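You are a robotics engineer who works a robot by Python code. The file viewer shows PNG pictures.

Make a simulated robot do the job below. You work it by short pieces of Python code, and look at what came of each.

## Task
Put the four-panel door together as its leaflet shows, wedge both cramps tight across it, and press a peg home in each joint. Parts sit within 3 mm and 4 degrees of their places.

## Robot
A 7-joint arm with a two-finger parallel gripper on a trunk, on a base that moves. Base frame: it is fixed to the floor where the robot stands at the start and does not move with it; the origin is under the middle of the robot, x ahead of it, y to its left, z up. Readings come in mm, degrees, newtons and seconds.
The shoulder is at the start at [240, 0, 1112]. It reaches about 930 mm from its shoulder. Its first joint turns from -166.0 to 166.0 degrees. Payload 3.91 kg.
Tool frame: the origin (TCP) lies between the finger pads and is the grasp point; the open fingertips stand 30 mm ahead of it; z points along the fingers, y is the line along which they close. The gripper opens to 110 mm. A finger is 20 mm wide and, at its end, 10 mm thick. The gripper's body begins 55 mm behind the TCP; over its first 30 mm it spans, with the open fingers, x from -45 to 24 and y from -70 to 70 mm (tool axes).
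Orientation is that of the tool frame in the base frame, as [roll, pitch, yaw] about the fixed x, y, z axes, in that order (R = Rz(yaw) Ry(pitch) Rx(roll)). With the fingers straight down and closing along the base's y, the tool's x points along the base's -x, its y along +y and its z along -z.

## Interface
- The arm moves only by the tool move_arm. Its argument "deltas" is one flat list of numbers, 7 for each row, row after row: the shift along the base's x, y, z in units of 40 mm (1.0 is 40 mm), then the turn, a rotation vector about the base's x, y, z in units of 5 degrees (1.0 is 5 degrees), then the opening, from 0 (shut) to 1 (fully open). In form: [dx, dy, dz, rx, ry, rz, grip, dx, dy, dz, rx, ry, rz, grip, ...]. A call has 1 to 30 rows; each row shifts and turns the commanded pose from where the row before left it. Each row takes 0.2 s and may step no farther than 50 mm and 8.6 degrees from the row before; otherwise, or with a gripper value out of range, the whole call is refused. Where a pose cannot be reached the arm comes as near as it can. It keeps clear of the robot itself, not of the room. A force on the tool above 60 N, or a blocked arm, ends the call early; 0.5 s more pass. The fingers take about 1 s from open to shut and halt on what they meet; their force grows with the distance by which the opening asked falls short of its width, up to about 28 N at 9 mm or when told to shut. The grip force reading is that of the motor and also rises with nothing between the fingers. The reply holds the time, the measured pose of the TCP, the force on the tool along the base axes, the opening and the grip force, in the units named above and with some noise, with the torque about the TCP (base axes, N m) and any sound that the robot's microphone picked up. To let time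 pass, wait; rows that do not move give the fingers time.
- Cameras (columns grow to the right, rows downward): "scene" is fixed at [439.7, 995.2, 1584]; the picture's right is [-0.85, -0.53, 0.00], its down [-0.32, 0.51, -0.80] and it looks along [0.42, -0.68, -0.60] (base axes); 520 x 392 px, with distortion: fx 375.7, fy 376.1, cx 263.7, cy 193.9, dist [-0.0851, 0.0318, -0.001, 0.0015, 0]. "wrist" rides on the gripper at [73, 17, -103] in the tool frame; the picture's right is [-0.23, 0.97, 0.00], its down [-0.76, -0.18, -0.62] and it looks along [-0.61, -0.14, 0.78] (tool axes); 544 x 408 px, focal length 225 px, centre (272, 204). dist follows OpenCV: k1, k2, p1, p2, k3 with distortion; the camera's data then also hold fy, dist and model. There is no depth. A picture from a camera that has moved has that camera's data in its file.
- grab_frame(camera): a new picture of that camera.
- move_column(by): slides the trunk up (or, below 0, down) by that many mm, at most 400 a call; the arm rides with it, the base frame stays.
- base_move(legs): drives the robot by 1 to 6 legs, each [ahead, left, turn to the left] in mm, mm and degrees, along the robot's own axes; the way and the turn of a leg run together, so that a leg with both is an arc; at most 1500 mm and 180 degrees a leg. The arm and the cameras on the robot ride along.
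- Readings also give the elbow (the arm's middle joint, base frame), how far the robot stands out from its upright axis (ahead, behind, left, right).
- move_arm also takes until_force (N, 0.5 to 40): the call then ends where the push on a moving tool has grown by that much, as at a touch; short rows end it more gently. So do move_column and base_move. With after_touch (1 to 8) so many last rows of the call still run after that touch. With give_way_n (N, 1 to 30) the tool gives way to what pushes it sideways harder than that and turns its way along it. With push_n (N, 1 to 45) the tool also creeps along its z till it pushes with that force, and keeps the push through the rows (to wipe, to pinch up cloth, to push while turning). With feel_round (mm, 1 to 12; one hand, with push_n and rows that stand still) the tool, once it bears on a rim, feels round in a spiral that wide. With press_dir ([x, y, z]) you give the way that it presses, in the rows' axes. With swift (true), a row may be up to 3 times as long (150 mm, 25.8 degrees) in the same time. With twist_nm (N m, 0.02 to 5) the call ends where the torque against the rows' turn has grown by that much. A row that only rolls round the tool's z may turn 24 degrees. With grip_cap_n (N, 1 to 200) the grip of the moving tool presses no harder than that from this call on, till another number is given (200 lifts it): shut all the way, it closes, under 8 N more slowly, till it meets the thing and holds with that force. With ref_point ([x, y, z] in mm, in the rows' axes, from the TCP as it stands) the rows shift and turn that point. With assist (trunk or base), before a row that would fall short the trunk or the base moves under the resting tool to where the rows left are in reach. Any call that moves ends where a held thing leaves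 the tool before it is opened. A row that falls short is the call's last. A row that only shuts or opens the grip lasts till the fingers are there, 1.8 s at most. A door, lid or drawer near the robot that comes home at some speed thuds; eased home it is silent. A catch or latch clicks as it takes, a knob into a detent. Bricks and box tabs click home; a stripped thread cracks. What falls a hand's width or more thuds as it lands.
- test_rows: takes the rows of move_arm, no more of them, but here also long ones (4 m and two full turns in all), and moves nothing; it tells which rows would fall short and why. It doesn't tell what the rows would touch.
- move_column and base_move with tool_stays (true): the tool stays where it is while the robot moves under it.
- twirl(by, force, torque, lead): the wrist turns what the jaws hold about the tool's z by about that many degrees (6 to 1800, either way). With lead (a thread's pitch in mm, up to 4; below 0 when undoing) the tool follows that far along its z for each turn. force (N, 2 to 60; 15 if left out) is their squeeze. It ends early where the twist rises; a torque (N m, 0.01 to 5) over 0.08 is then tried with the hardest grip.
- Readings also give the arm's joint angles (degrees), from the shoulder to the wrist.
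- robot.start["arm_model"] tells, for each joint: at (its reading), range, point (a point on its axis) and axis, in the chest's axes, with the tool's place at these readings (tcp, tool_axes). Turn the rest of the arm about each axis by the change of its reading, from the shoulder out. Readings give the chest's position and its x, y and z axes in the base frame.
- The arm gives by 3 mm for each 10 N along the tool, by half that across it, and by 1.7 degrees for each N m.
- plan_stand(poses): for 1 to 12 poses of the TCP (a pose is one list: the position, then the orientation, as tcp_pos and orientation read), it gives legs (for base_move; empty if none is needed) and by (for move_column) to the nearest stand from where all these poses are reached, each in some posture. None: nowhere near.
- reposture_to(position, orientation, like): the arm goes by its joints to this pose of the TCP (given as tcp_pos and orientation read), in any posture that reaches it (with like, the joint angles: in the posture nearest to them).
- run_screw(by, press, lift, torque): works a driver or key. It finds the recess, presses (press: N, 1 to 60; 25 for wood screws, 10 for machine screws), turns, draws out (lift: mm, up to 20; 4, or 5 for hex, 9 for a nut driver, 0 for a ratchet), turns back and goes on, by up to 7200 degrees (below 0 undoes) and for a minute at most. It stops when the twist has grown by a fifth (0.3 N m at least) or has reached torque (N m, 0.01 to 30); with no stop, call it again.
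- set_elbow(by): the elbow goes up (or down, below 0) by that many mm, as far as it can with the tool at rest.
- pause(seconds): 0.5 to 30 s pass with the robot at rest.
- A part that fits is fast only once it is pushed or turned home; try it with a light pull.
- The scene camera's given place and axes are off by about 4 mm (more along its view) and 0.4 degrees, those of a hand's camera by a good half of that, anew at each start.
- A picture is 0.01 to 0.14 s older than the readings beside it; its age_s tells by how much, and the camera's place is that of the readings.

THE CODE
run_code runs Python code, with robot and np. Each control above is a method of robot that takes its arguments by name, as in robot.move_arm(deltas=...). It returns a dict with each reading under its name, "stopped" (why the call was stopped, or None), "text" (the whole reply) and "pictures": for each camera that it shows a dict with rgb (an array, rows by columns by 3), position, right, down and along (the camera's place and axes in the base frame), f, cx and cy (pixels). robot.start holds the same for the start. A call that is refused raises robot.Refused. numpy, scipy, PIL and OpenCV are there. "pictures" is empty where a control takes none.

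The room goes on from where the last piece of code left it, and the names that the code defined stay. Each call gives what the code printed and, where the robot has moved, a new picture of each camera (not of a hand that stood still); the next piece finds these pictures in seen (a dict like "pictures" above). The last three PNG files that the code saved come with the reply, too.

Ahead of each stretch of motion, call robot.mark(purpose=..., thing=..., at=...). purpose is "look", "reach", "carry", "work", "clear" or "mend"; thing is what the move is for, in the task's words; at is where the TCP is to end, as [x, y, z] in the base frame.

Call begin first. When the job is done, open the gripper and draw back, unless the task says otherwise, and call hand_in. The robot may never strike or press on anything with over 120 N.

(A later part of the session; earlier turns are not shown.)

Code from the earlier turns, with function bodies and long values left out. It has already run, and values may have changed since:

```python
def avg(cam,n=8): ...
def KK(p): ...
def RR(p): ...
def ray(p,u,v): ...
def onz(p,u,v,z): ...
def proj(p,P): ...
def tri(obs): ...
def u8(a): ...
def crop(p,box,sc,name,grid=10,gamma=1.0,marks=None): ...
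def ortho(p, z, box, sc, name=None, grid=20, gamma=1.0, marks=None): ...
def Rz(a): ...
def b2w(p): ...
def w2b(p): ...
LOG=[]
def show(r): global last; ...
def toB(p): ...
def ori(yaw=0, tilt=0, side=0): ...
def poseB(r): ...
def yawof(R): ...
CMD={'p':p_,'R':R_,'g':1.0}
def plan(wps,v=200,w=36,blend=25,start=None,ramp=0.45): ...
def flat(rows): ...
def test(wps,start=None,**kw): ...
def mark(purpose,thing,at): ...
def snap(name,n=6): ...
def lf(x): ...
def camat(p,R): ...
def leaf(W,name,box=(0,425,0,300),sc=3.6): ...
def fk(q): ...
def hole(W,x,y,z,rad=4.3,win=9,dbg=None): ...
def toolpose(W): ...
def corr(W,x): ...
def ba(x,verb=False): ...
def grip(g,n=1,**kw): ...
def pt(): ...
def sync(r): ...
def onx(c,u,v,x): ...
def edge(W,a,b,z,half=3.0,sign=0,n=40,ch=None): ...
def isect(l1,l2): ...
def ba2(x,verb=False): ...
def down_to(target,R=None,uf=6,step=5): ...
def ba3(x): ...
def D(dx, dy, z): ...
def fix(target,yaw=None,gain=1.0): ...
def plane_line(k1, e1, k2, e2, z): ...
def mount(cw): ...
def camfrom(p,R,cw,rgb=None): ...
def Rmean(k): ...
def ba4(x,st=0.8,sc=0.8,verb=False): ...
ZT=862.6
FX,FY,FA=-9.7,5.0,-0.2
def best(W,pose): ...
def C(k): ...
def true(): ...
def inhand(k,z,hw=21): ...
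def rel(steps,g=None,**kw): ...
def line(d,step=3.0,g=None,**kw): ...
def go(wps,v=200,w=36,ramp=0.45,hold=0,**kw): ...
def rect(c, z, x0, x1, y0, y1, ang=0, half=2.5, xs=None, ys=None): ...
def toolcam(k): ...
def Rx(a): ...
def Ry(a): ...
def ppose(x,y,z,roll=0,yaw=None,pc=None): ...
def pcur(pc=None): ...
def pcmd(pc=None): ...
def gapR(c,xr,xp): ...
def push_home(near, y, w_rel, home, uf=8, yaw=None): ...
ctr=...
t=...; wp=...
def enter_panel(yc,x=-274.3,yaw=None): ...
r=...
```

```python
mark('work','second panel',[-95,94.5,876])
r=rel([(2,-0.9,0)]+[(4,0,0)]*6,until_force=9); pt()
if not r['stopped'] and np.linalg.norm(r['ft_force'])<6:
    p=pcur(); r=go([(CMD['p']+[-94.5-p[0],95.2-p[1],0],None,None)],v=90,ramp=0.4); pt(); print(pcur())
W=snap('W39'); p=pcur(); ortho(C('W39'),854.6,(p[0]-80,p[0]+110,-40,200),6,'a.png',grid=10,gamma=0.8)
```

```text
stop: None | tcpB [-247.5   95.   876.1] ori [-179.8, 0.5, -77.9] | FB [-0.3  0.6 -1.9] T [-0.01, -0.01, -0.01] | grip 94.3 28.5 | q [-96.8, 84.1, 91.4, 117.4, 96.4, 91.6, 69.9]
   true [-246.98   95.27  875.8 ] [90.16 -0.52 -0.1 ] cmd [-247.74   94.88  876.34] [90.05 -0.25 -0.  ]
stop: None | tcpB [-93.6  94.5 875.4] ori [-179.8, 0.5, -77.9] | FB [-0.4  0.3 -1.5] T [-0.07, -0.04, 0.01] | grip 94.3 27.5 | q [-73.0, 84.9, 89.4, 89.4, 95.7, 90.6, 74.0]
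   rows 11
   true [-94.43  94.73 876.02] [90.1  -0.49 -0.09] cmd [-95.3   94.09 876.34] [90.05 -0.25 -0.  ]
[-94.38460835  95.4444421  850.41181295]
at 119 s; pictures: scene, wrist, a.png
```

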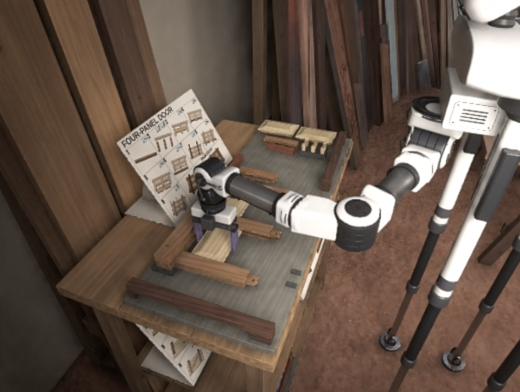

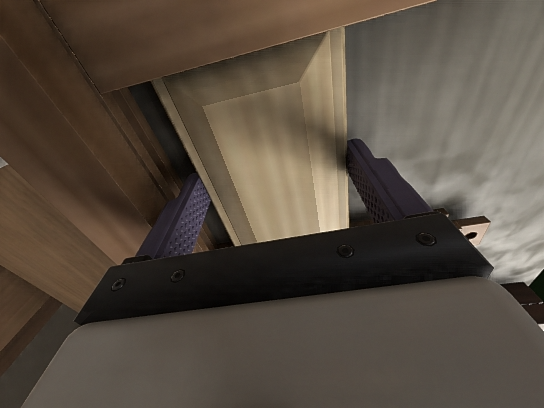

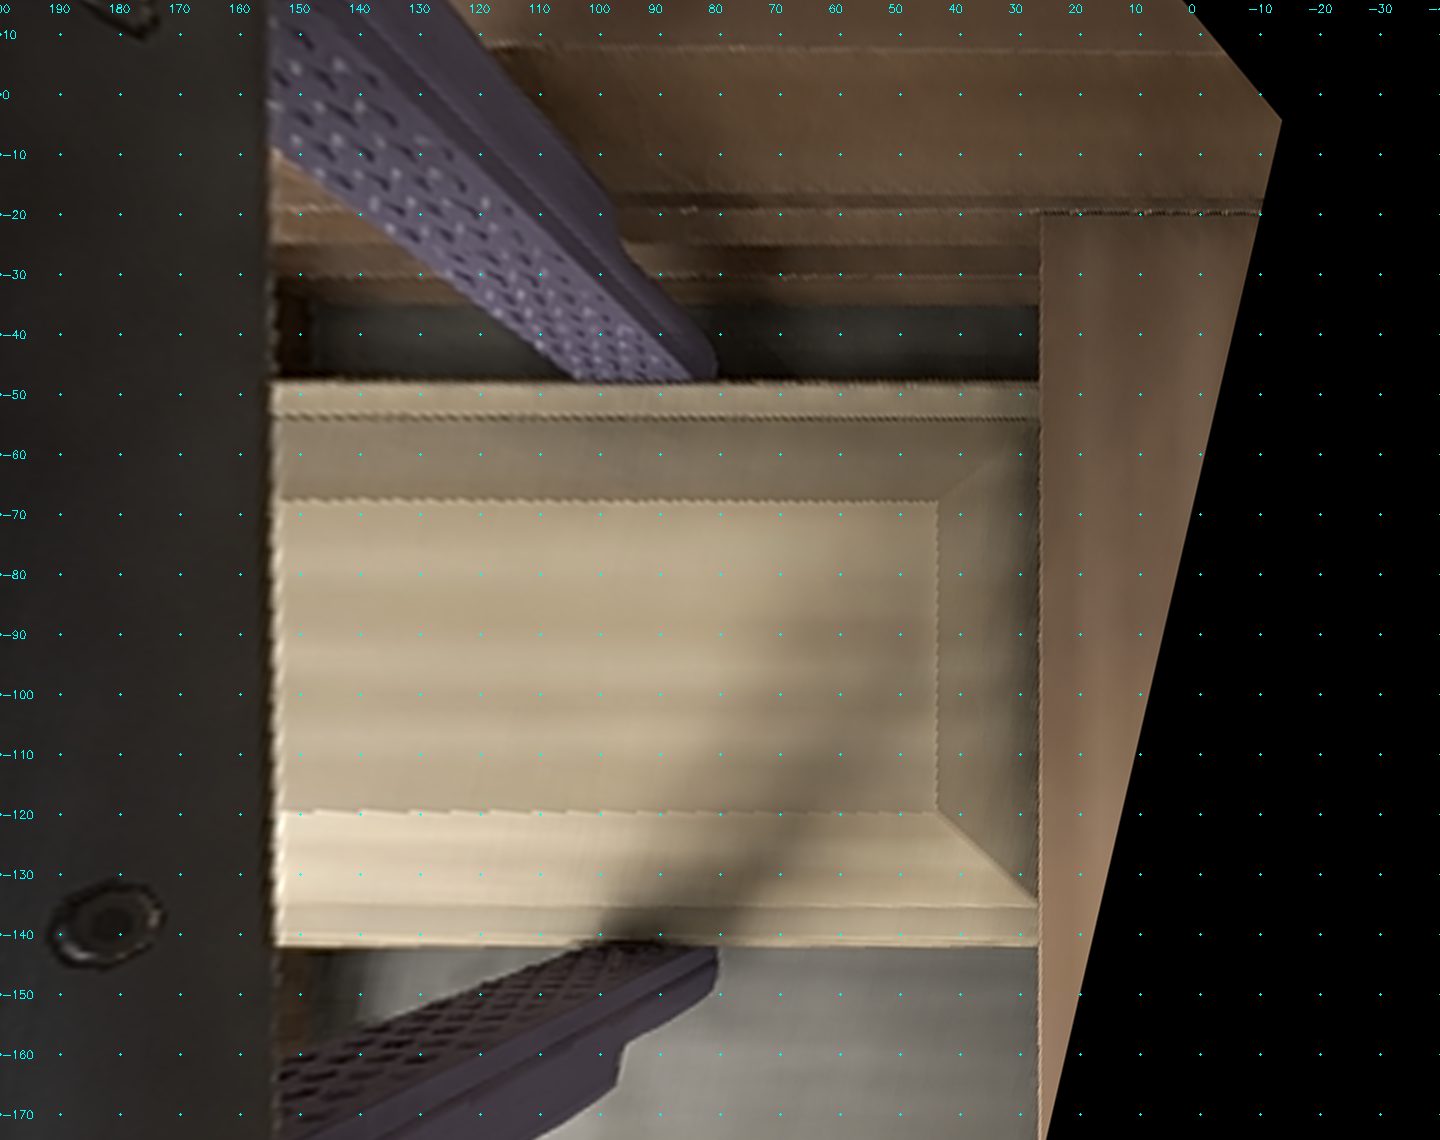

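```python
def push_home(near,y,w_rel,home,uf=8,yaw=None):
    r=grip(w_rel/110.2)
    R=ori(90+FA) if yaw is None else ori(yaw)
    p=CMD['p'].copy(); xb=near-11.6-4.5
    r=go([([p[0],p[1],899],None,None,110),([xb,y,901],R,0.03,110),([xb,y,873.0],None,0.03,70)],ramp=0.3); pt()
    if r['stopped']: return r
    p,_=true()
    r=rel([(4,0,np.clip(873-p[2],-2,2))]+[(4,0,0)]*int(np.ceil((home-11.6+2-p[0])/4)),until_force=uf); p,_=pt(); print('edge at',p[0]+11.6,'wanted',home)
    return r
mark('work','second panel',[-124.5,95,873])
r=push_home(-142,95.0,101,-113)
W=snap('W40'); ortho(C('W40'),854.6,(-180,10,-40,200),6,'a.png',grid=10,gamma=0.8)
```

```text
stop: None | tcpB [-93.4  94.6 875.5] ori [-179.8, 0.5, -77.9] | FB [ 0.6 -0.5  0. ] T [0.02, 0.03, 0.04] | grip 100.2 0.0 | q [-72.9, 84.9, 89.4, 89.4, 95.7, 90.6, 74.1]
stop: None | tcpB [-157.3   95.6  873.2] ori [-179.8, 0.1, -78.4] | FB [-0.2 -0.7 -0.1] T [0.02, -0.02, 0.04] | grip 4.1 0.0 | q [-82.9, 84.4, 90.1, 101.9, 95.8, 90.9, 72.1]
   rows 9
   true [-156.96   95.24  873.37] [89.58 -0.08 -0.18] cmd [-158.1   95.   873. ] [89.8  0.   0. ]
stop: stopped in row 10: the force on the tool changed by as much as was asked; the commanded pose now lies on the row's line, as far along as the tool got | tcpB [-125.7   94.6  872.1] ori [179.7, 0.1, -78.4] | FB [-4.1 -1.7  0.6] T [-0.04, 0.12, -0.03] | grip 3.7 0.0 | q [-77.7, 84.7, 90.1, 95.2, 95.3, 90.7, 73.4]
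   true [-125.61   95.02  872.13] [89.59 -0.07  0.29] cmd [-125.61   95.    872.63] [89.8  0.   0. ]
edge at -114.00894587195086 wanted -113
at 124 s; pictures: scene, wrist, a.png
```

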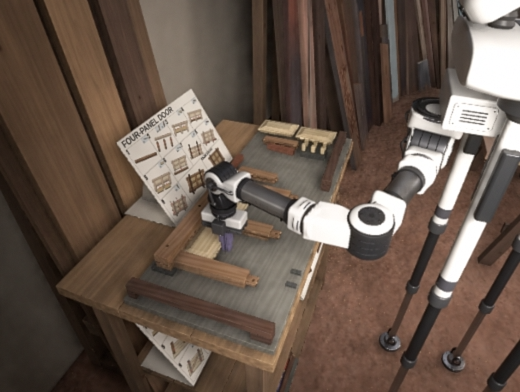

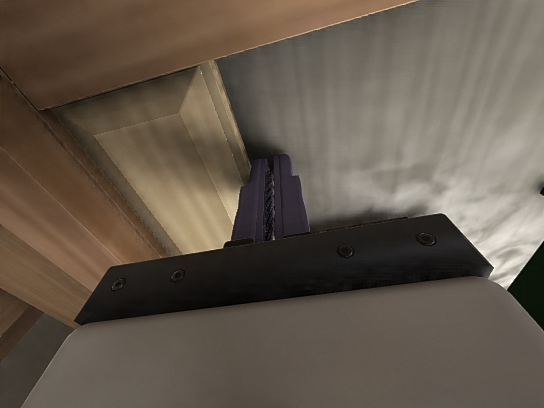

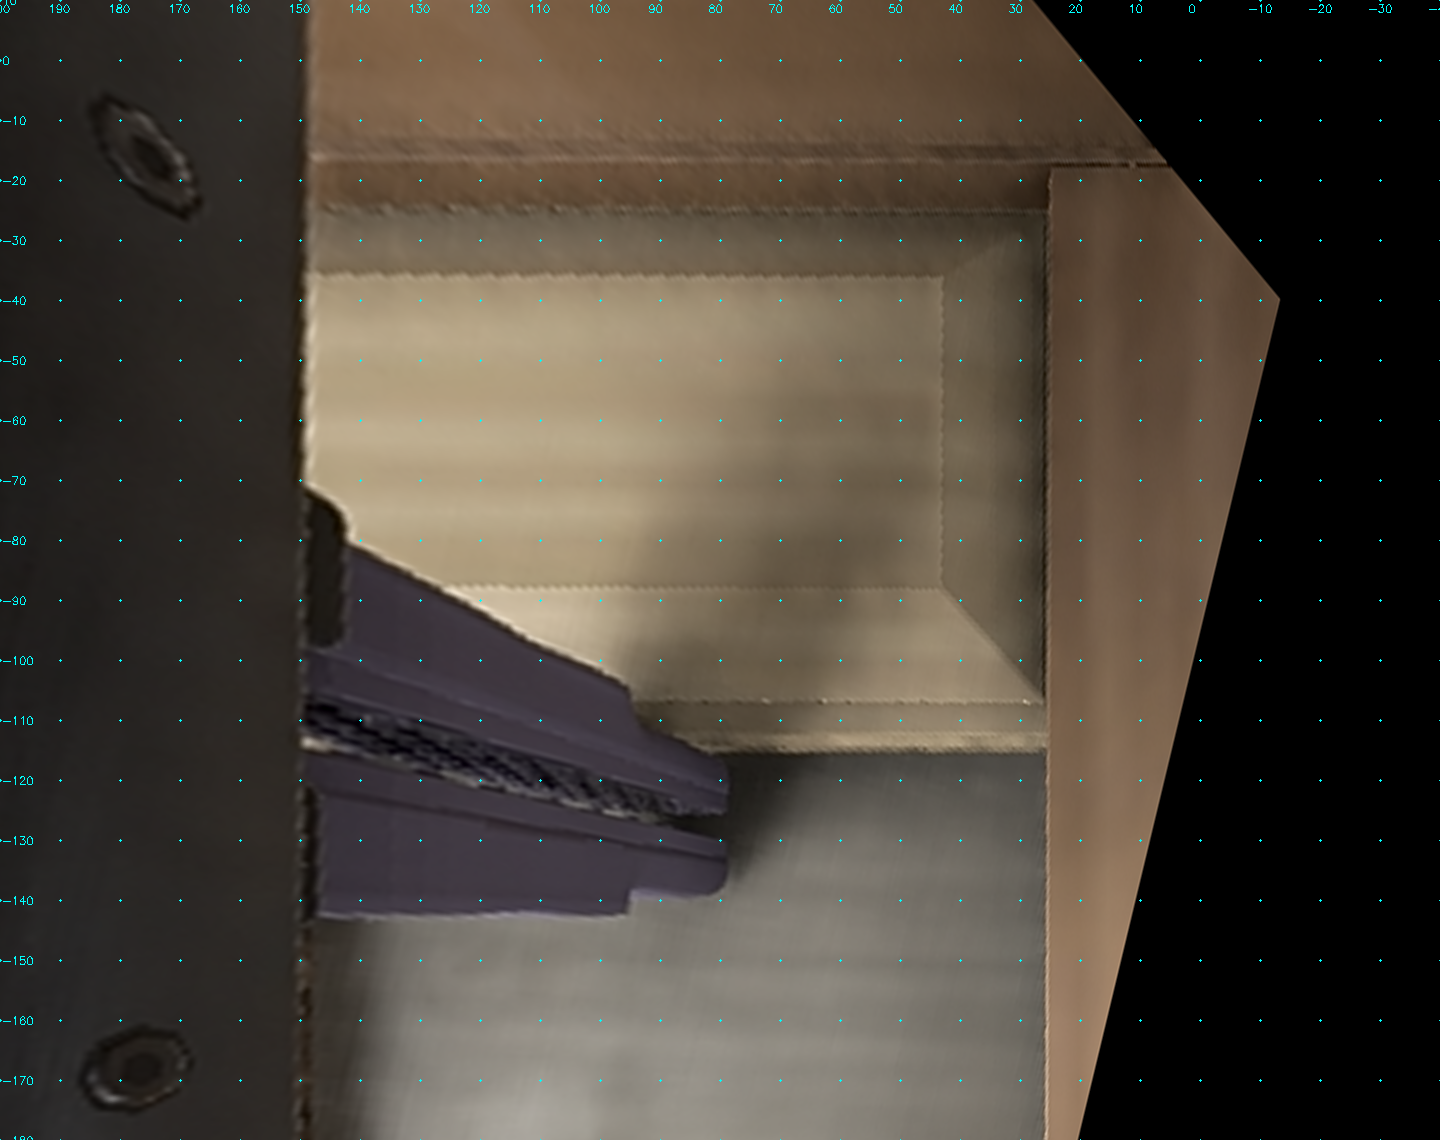

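```python
mark('reach','first muntin',[-82.5,-260.7,871])
wp=[([-131,94,886],None,0.05,90),([-125,60,922],ori(100),0.15),([-88,-235,925],ori(175),0.42),([-82.5,-260.5,912],ori(177.5),0.42,130),([-82.5,-260.7,902],None,0.42,90)]
t=test(wp,v=220,w=40)
if 'every row' in t['text']:
    r=go(wp,v=220,w=40); pt()
    W=snap('W41'); ortho(C('W41'),ZT,(-180,20,-360,-160),6,'a.png',grid=10,gamma=0.8)
```

```text
16 rows: every row is in reach
stop: None | tcpB [ -81.7 -261.   901.1] ori [180.0, 0.4, 9.5] | FB [-0.8  0.1  0.7] T [0.01, 0.0, -0.03] | grip 46.3 0.0 | q [-40.6, 86.2, 87.8, 100.9, 93.0, 93.1, -57.1]
   rows 16
   true [ -81.89 -260.91  901.32] [177.4   -0.34   0.07] cmd [ -82.5 -260.7  902. ] [177.5   0.    0. ]
at 128 s; pictures: scene, wrist, a.png
```

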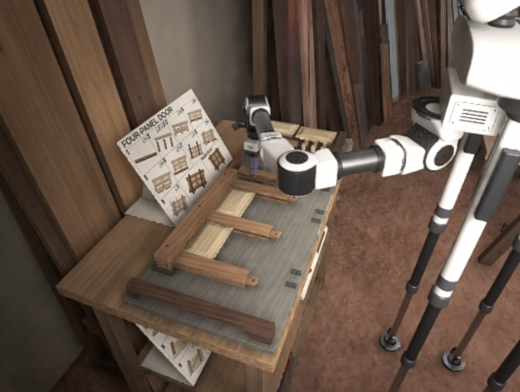

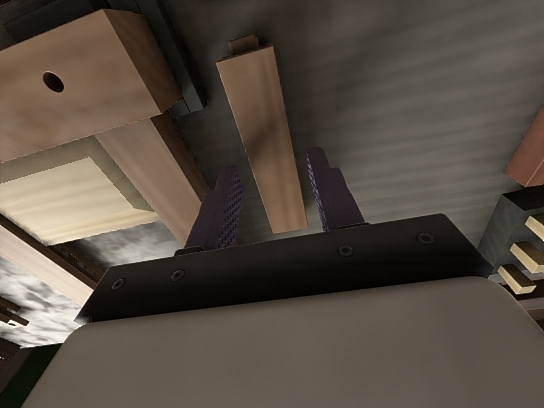

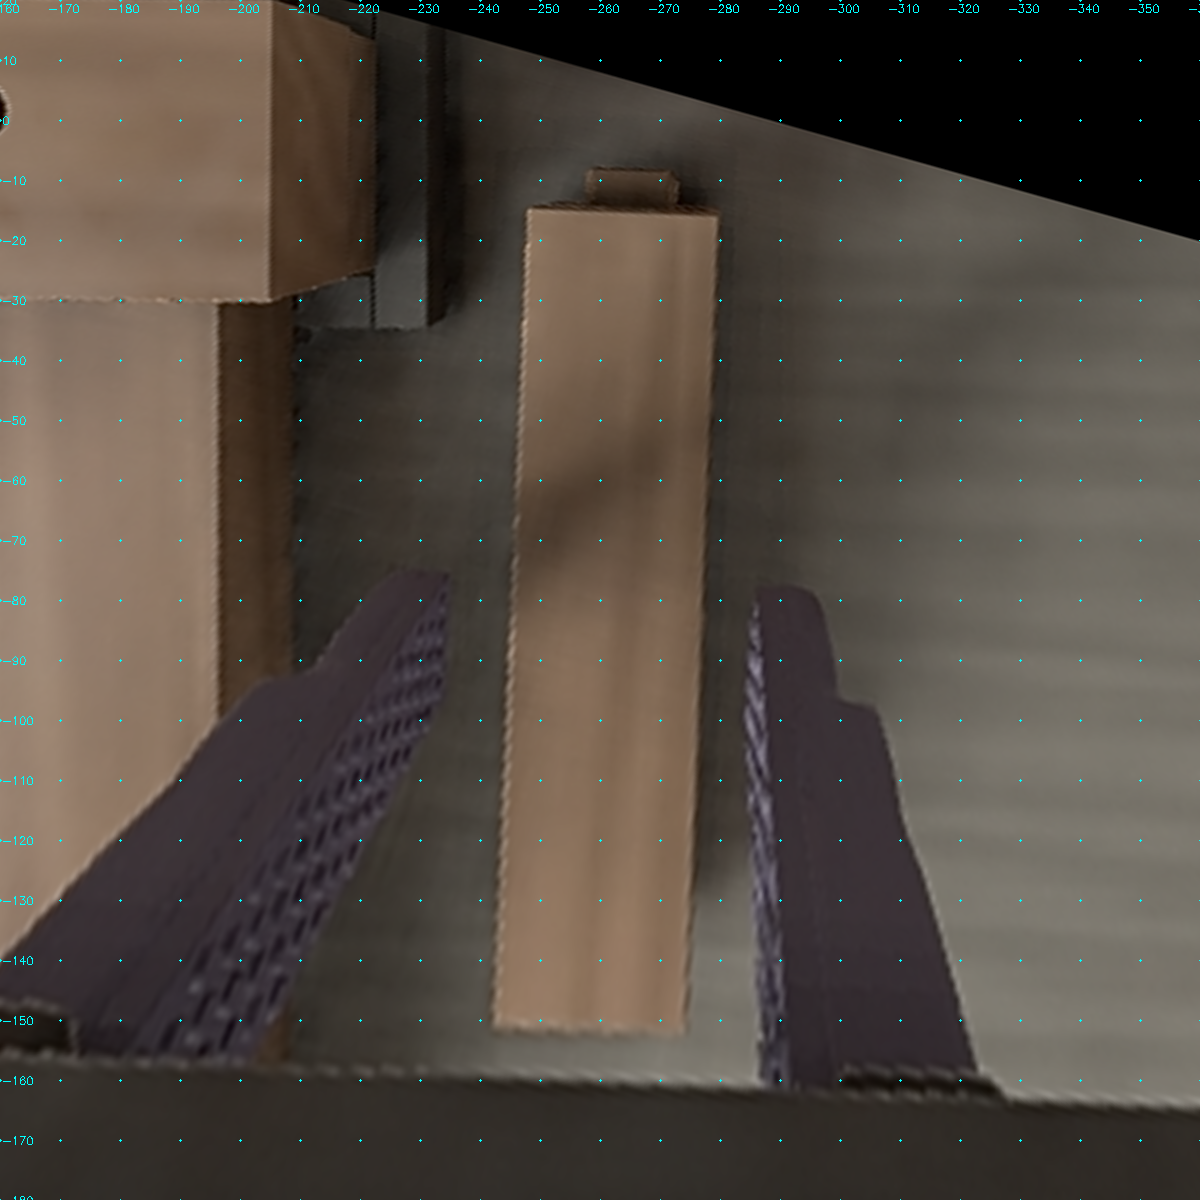

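```python
c=C('W41')
l=edge(c,(-22,-247.3),(-145,-242.5),ZT); r_=edge(c,(-22,-279.4),(-145,-274.5),ZT); f=edge(c,(-14.7,-251),(-15.8,-276),ZT,half=1.2); n=edge(c,(-151.3,-245),(-152.4,-271),ZT)
Cn=np.array([isect(f,l),isect(f,r_),isect(n,r_),isect(n,l)]); ctr=Cn.mean(0); print(Cn.round(2),ctr,np.linalg.norm(Cn[0]+Cn[1]-Cn[2]-Cn[3])/2,np.linalg.norm(Cn[0]+Cn[3]-Cn[2]-Cn[1])/2)
r=down_to([ctr[0],ctr[1],872]); pt()
def muntin_inhand(k,z):
    tc=toolcam(k)
    for it in range(3):
        a=edge(tc,(60,-16),(15,-16),z,half=1.5); b=edge(tc,(60,16),(15,16),z,half=1.5)
        wd=(b[0][1]+b[1][1]-a[0][1]-a[1][1])/2; z=z+(z-tc['position'][2])*(32/wd-1)
    e=edge(tc,(68.5,-13),(68.5,13),z,half=3.5,sign=0)
    ang=np.degrees((a[0][1]+b[0][1]-a[1][1]-b[1][1])/2/45)
    print('z',round(z,2),'end',np.round(e[:2],2).tolist(),'ctr y',round((b[0][1]+b[1][1]+a[0][1]+a[1][1])/4,2),'ang',round(ang,2))
    return z,(e[0][0]+e[1][0])/2
if not r['stopped']:
    r=grip(0.0); pg,Rg=pt(); W=snap('W42'); z_,ex=muntin_inhand('W42',pg[2]-ZT)
    PC=np.array([ex-68.5,0,pg[2]-ZT+12]); print(PC)
    mark('carry','first muntin',[-264,-85,872])
    pA,RA=ppose(-264,-85,856,0)
    wp=[([-84,-262,910],None,0,110),([-120,-245,918],ori(165),0),(pA+[5,-20,36],Rz(6)@RA,0),(pA+[0,0,18],RA,0,150),(pA,None,0,80)]
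    t=test(wp,v=200,w=40)
    if 'every row' in t['text']:
        r=go(wp,v=200,w=40); pt(); print(pcur()); W=snap('W43')
        ortho(C('W43'),854.6,(-300,-190,-190,-80),12,'a.png',grid=5,gamma=0.8)
```

```text
[[ -14.79 -247.83]
 [ -15.92 -279.58]
 [-152.37 -273.93]
 [-151.08 -242.15]] [ -83.53729955 -260.87348196] 136.48709583768147 31.78848947712335
   d [ -1.64   0.03 -29.32]
stop: None | tcpB [ -85.6 -259.7  871.7] ori [179.9, 0.5, 9.4] | FB [ 0.8 -0.4 -0.8] T [0.01, 0.0, -0.03] | grip 46.3 0.0 | q [-40.9, 84.2, 90.4, 101.3, 95.4, 90.9, -57.3]
   true [ -85.26 -260.5   872.  ] [177.37  -0.37   0.07] cmd [ -84.14 -260.67  872.68] [177.5   0.    0. ]
stop: None | tcpB [ -85.6 -259.7  871.7] ori [179.9, 0.3, 9.4] | FB [-0.6  0.7  0.5] T [0.02, 0.01, 0.01] | grip 31.2 28.2 | q [-40.9, 84.2, 90.4, 101.3, 95.4, 90.8, -57.3]
   true [ -85.24 -260.47  871.99] [177.38  -0.26   0.08] cmd [ -84.14 -260.67  872.68] [177.5   0.    0. ]
z 9.69 end [[69.84, -13.0], [69.91, 13.0]] ctr y -0.01 ang -0.2
[ 1.37305937  0.         21.38668845]
17 rows: every row is in reach
stop: None | tcpB [-263.1  -83.1  875.1] ori [-180.0, 0.3, -77.9] | FB [-0.5  0.1 -0.7] T [0.01, 0.0, -0.01] | grip 31.2 28.3 | q [-83.7, 84.1, 93.3, 135.6, 96.7, 92.1, 38.6]
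   rows 17
   true [-262.97  -83.16  875.17] [90.09 -0.28  0.02] cmd [-264.    -83.63  877.39] [89.8  0.   0. ]
[-262.97181125  -84.42590622  853.77376213]
at 134 s; pictures: scene, wrist, a.png
```

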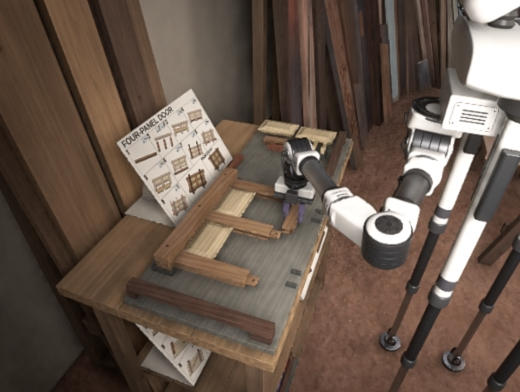

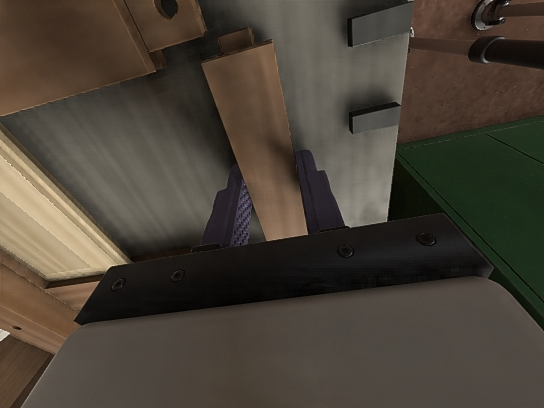

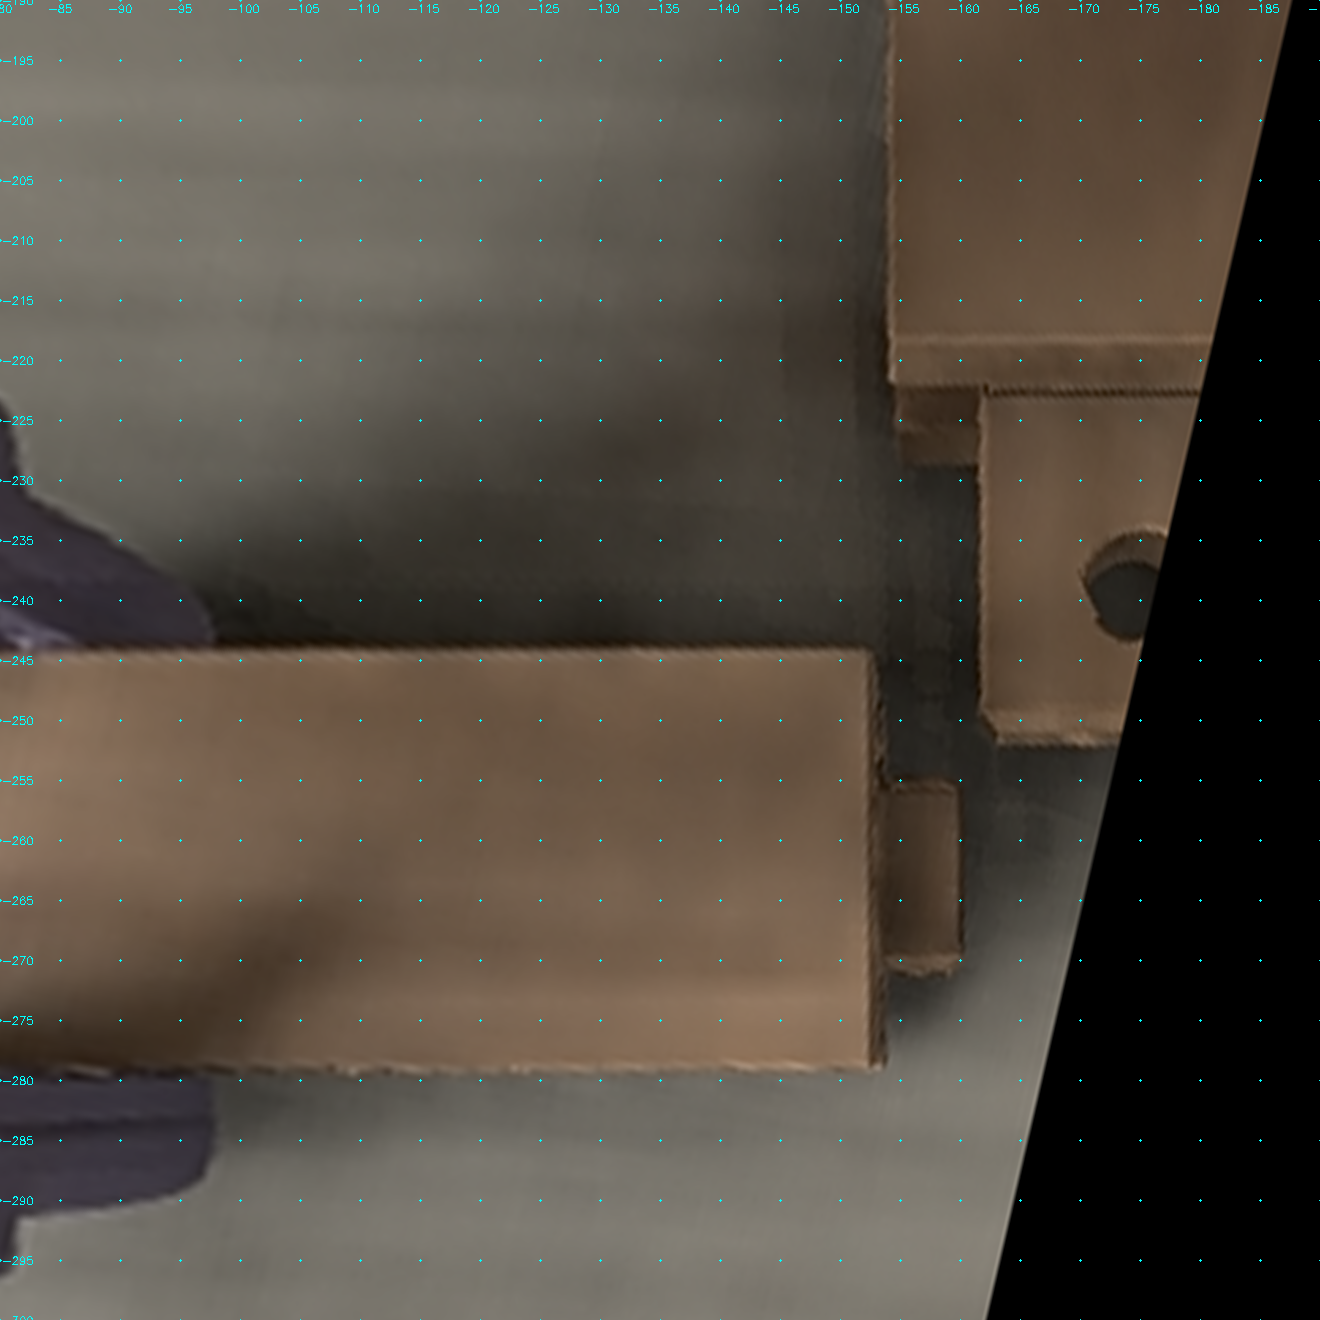

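```python
r=line([0,0,-5.5],step=1.8,until_force=2.0); pt(); print(pcur())
mark('work','first muntin',[-147,-83.5,872])
r=rel([(4,0,0.3)]+[(5,0,0)]*9,until_force=8); pt()
if not r['stopped'] and np.linalg.norm(r['ft_force'])<6:
    p=pcur(); r=go([(CMD['p']+[-147-p[0],-85.0-p[1],0],None,None)],v=80,ramp=0.4); pt(); print(pcur())
W=snap('W44'); p=pcur(); ortho(C('W44'),ZT,(p[0]-80,p[0]+110,-220,20),6,'a.png',grid=10,gamma=0.8)
```

```text
stop: stopped in row 4: the force on the tool changed by as much as was asked; the commanded pose now lies on the row's line, as far along as the tool got | tcpB [-262.5  -82.7  871.9] ori [-180.0, 0.3, -77.9] | FB [ 0.  -0.3  0.7] T [-0.01, 0.03, -0.02] | grip 31.2 28.1 | q [-83.7, 84.0, 93.8, 135.5, 97.2, 91.8, 38.5]
   true [-263.02  -82.98  871.39] [90.13 -0.26  0.04] cmd [-264.    -83.63  871.89] [89.8  0.   0. ]
[-263.03151704  -84.25790448  849.99405138]
stop: stopped in row 8: the force on the tool changed by as much as was asked; the commanded pose now lies on the row's line, as far along as the tool got | tcpB [-235.2  -84.9  872.8] ori [179.9, 0.6, -78.7] | FB [-2.4  0.2 -0.3] T [-0.01, 0.03, -0.13] | grip 31.3 28.5 | q [-79.8, 84.5, 93.3, 130.7, 96.6, 91.6, 40.1]
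   true [-235.68  -84.37  873.08] [89.35 -0.55  0.2 ] cmd [-235.68  -83.63  872.19] [89.8  0.   0. ]
at 138 s; pictures: scene, wrist, a.png
```

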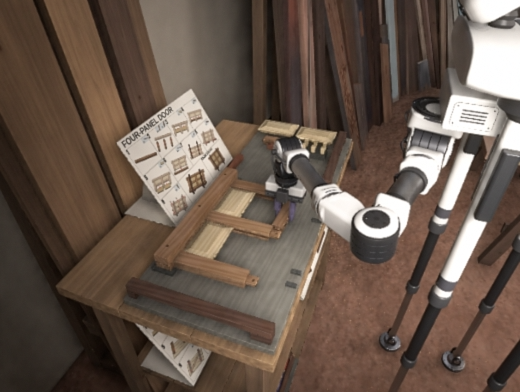

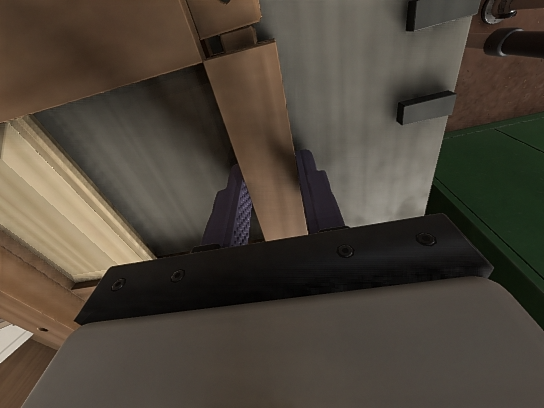

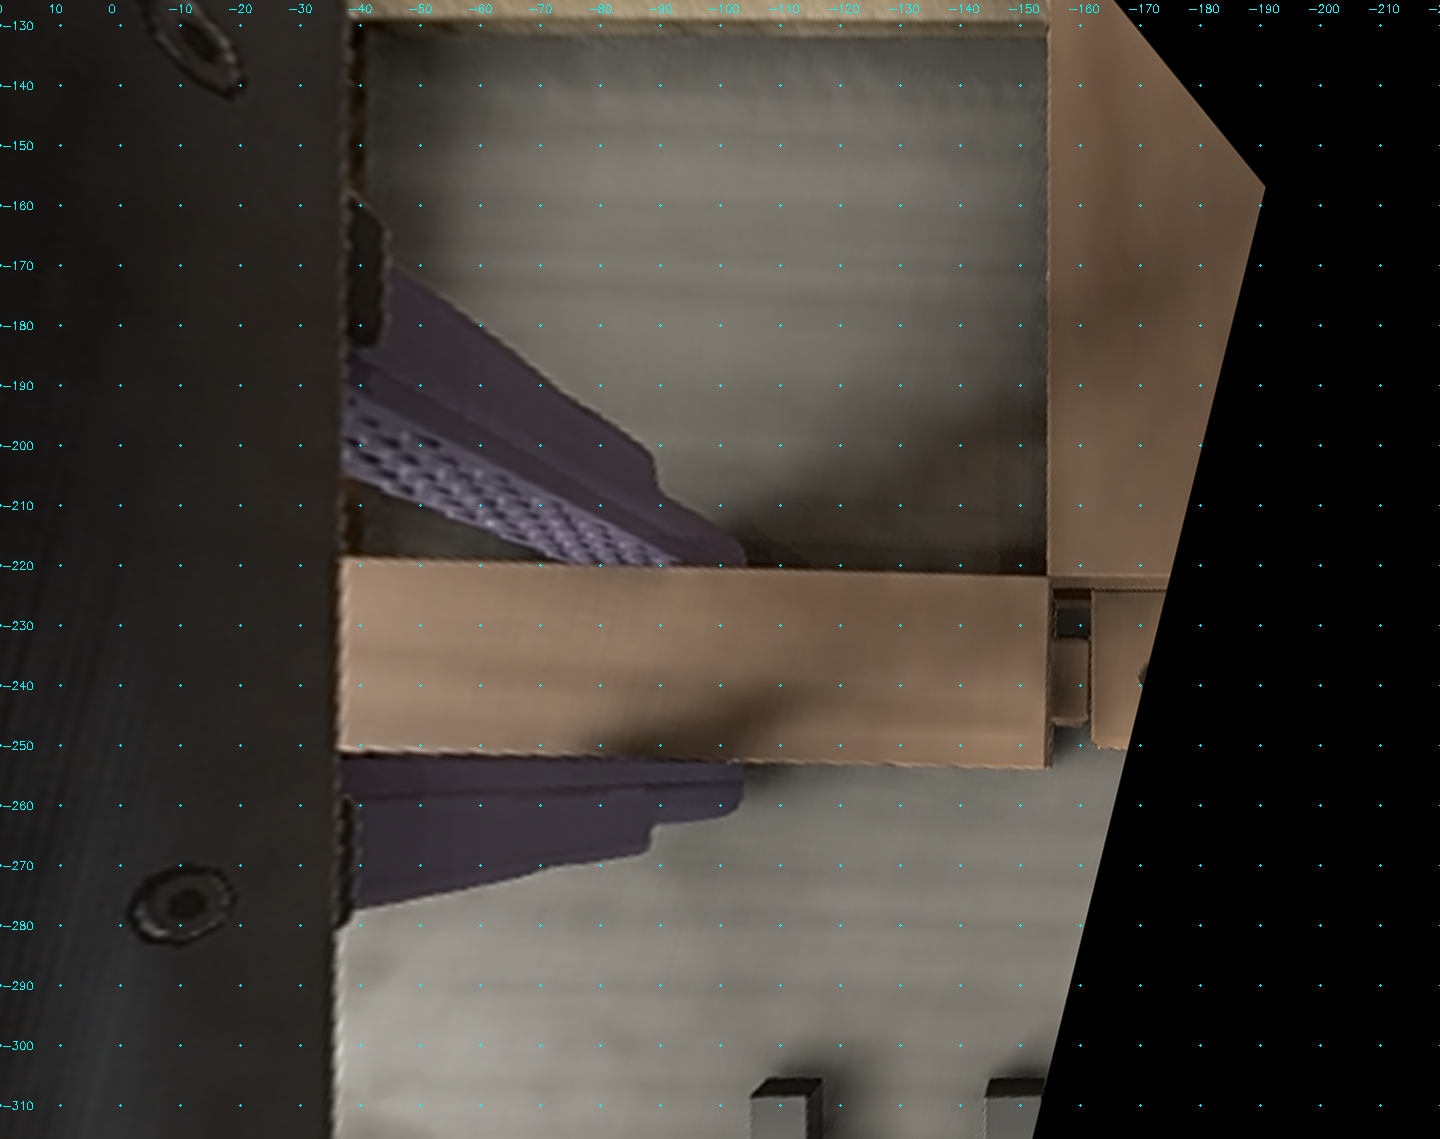

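```python
r=rel([(-1.0,1.0,0),(0,0.5,0)]+[(4,0,0)]*5,until_force=8); pt()
if not r['stopped'] and np.linalg.norm(r['ft_force'])<6:
    p=pcur(); r=go([(CMD['p']+[-147-p[0],-85.0-p[1],0],None,None)],v=80,ramp=0.4); pt(); print(pcur())
W=snap('W45'); p=pcur(); ortho(C('W45'),ZT,(p[0]-80,p[0]+110,-220,20),6,'a.png',grid=10,gamma=0.8)
```

```text
stop: None | tcpB [-217.   -81.5  872.3] ori [179.9, 0.5, -78.0] | FB [-1.3  0.2 -2.4] T [-0.02, 0.0, 0.0] | grip 31.4 27.8 | q [-77.7, 84.6, 93.0, 127.4, 96.3, 91.3, 40.8]
   true [-217.02  -82.37  872.42] [89.98 -0.45  0.17] cmd [-216.68  -82.13  872.19] [89.8  0.   0. ]
stop: None | tcpB [-146.   -82.8  873.2] ori [179.8, 0.5, -78.0] | FB [-1.8  0.8 -2.6] T [-0.04, 0.02, 0.0] | grip 31.4 27.8 | q [-68.4, 85.2, 91.9, 114.1, 95.4, 90.6, 44.8]
   rows 7
   true [-146.52  -83.57  873.07] [90.   -0.43  0.18] cmd [-146.6   -83.55  872.19] [89.8  0.   0. ]
[-146.58723031  -84.78228624  851.66885524]
at 142 s; pictures: scene, wrist, a.png
```

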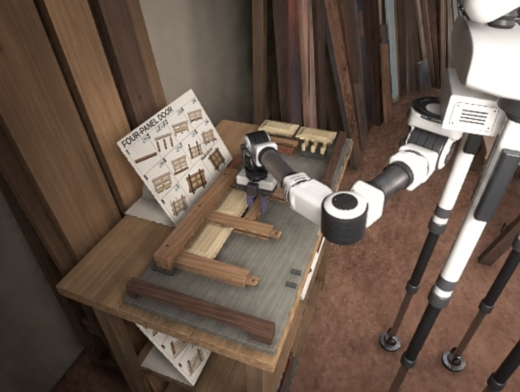

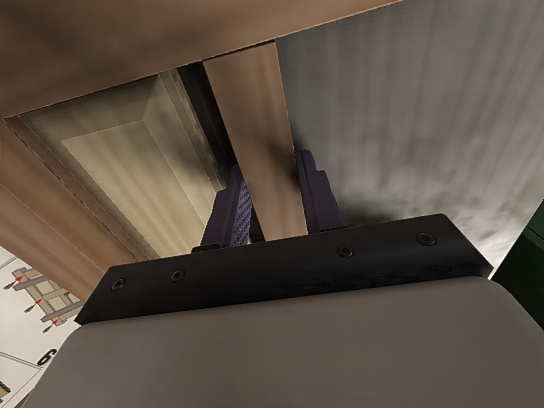

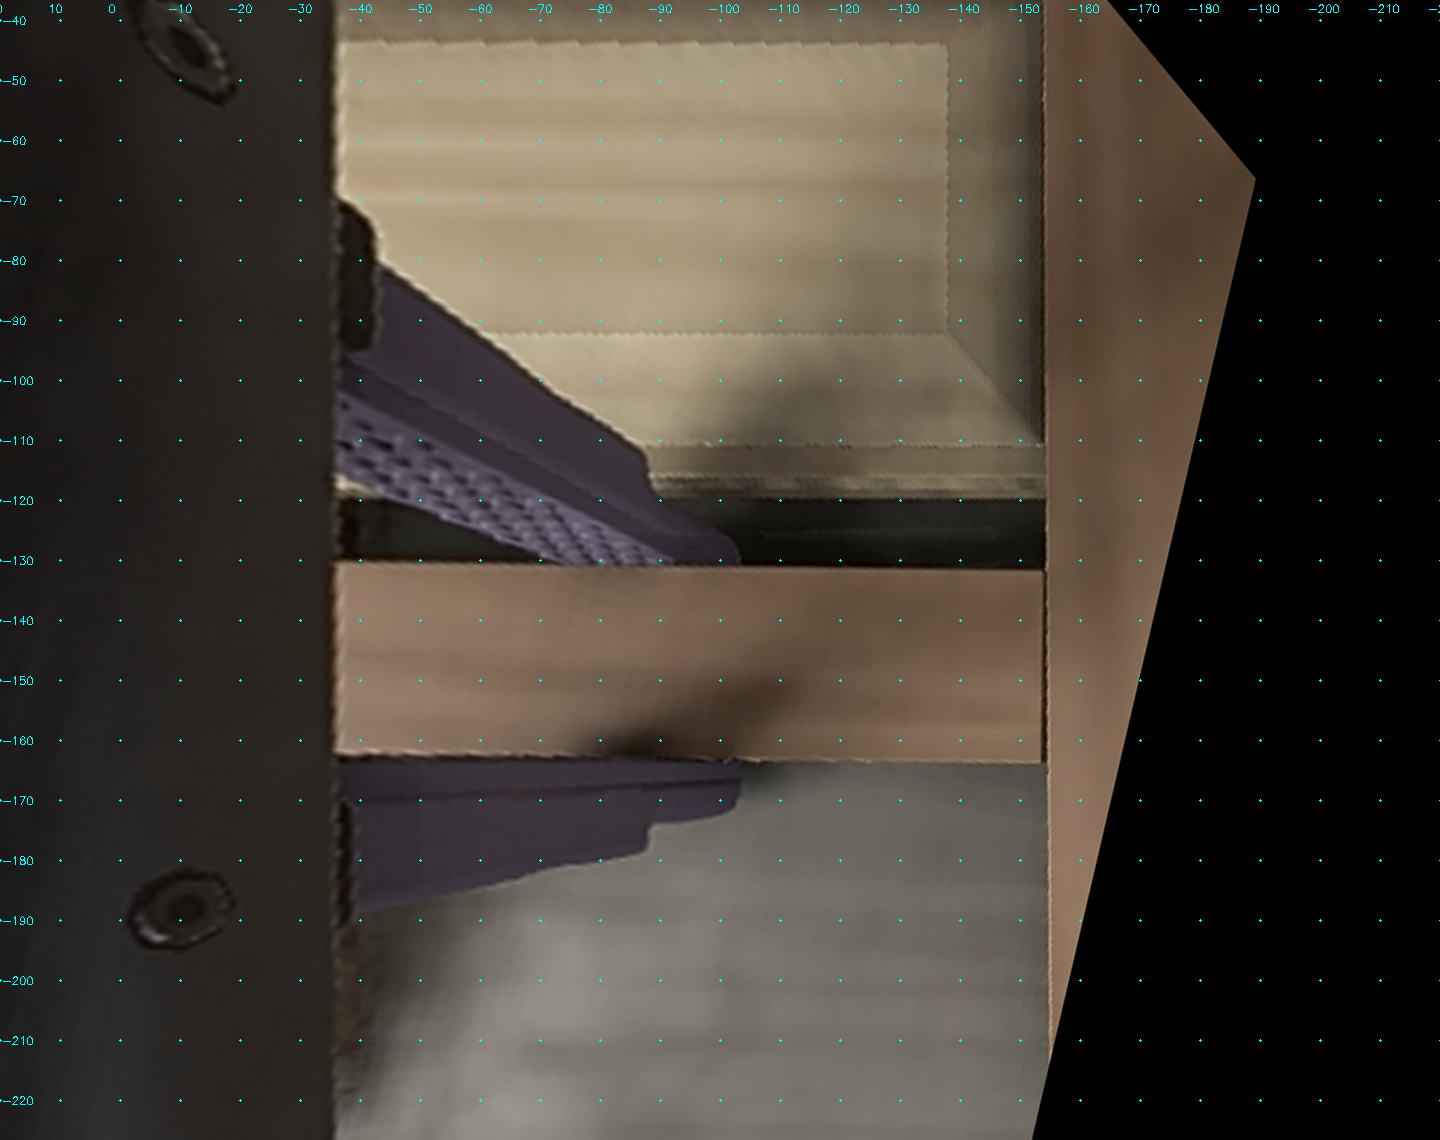

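```python
mark('work','first muntin',[-150.5,-85,873])
r=push_home(-163,-85.0,38,-139)
W=snap('W46'); ortho(C('W46'),ZT,(-200,-10,-220,20),6,'a.png',grid=10,gamma=0.8)
```

```text
stop: None | tcpB [-146.3  -84.3  874.6] ori [179.9, 0.5, -78.0] | FB [ 0.1  0.8 -1.1] T [0.01, 0.0, 0.04] | grip 38.5 0.0 | q [-68.4, 85.3, 91.8, 114.0, 95.3, 90.7, 44.9]
stop: None | tcpB [-177.7  -85.8  893.6] ori [-178.2, 0.2, -77.9] | FB [ 6.7 -0.1 43.9] T [-0.02, -0.49, 0.04] | grip 4.2 4.1 | q [-72.9, 85.2, 90.1, 121.1, 95.5, 91.4, 42.4]
   rows 7
   true [-177.76  -85.91  893.09] [90.08 -0.17 -1.79] cmd [-179.1  -85.   873. ] [89.8  0.   0. ]
stop: stopped in row 3: the force on the tool changed by as much as was asked; the commanded pose now lies on the row's line, as far along as the tool got | tcpB [-173.   -84.8  893.1] ori [-178.0, 0.3, -77.9] | FB [-1.7  1.4  7.4] T [-0.01, -0.04, 0.03] | grip 2.9 0.0 | q [-72.9, 85.6, 89.9, 121.0, 95.3, 91.1, 42.4]
   true [-174.57  -84.69  893.24] [90.15 -0.2  -1.95] cmd [-179.1  -85.   873. ] [89.8  0.   0. ]
edge at -162.9748439124703 wanted -139
at 145 s; pictures: scene, wrist, a.png
```

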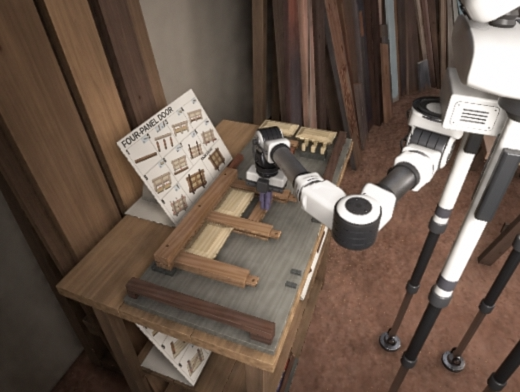

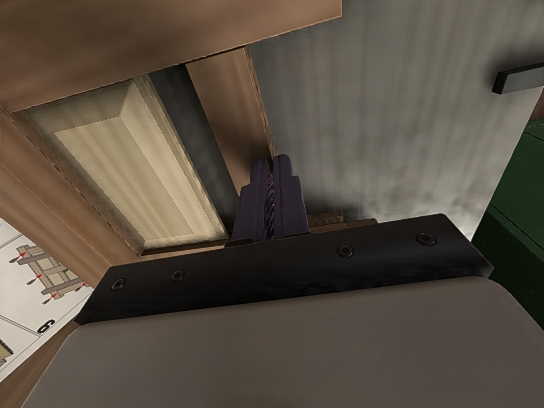

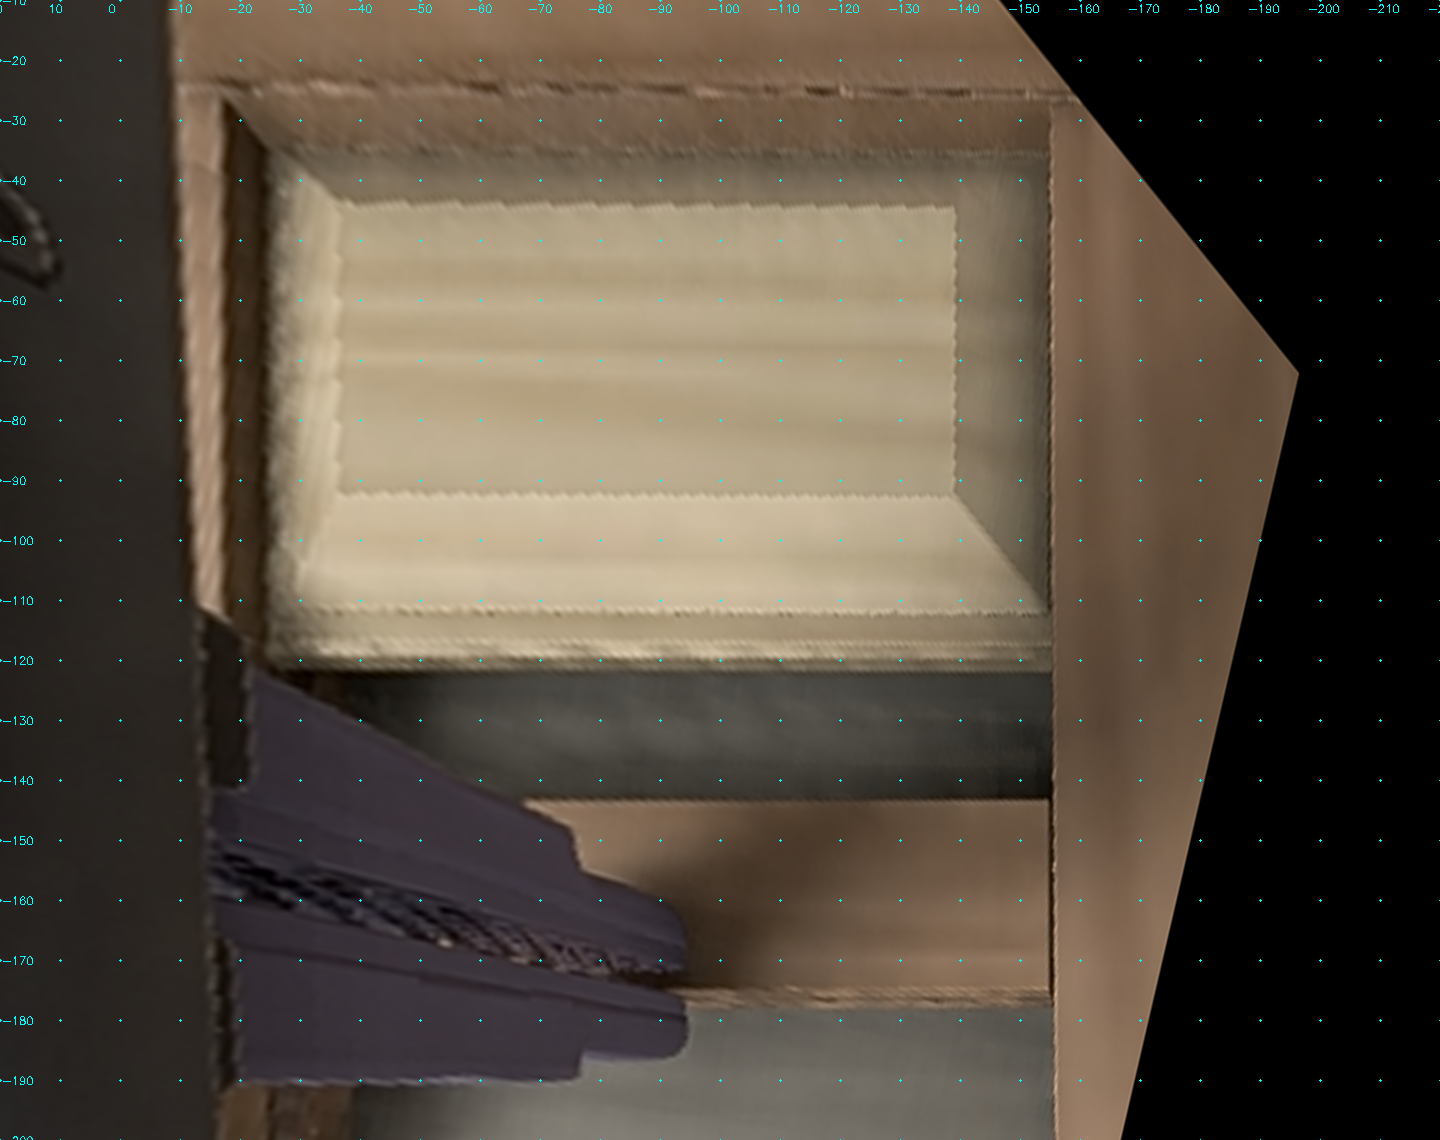

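```python
print(LOG[-1])
mark('mend','first muntin',[-150.5,-85,873])
CMD['p']=np.array([-174.3,-84.9,892.0])
r=go([([-175,-85,903],None,0.03,60),([-193,-85,903],None,0.03,70)],ramp=0.25); pt()
W=snap('W47'); ortho(C('W47'),ZT,(-240,-50,-220,20),6,'a.png',grid=10,gamma=0.8)
```

```text
t: 145.1
tcp_pos: [902.4, 235.1, 893.1]
orientation: [-178.0, 0.3, -77.9]
ft_force: [-1.9, 1.0, 7.4]
wrist_torque: [-0.01, -0.04, 0.03]
grip_width: 2.9
grasp_force: 0.0
joint angles: [-72.9, 85.6, 89.9, 121.0, 95.3, 91.1, 42.4]
elbow: [583.0, 414.8, 1086.8]
joints allow a turn about the tool's z of: [130.0, -220.0]
trunk travel left (down, up): [-629.0, 54.0]
robot x, y, heading: [284.2, 6.3, 12.6]
stands out: [707.0, 340.0, 402.0, 340.0]
chest position: [419.6, 38.0, 1112.8]
chest axes: [[0.9761, 0.2172, 0.0007], [-0.2172, 0.9761, 0.0001], [-0.0007, -0.0003, 1.0]]
stopped in row 3: the force on the tool changed by as much as was asked; the commanded pose now lies on the row's line, as far along as the tool got
stop: None | tcpB [-194.7  -84.9  903.8] ori [-178.0, 0.3, -77.9] | FB [ 0.4 -0.7 -0.4] T [-0.03, -0.01, -0.02] | grip 2.4 0.0 | q [-75.2, 86.4, 89.0, 124.9, 93.9, 91.8, 41.0]
   rows 4
   true [-194.65  -84.89  903.96] [90.09 -0.23 -1.92] cmd [-193.  -85.  903.] [89.8  0.   0. ]
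at 146 s; pictures: scene, wrist, a.png
```

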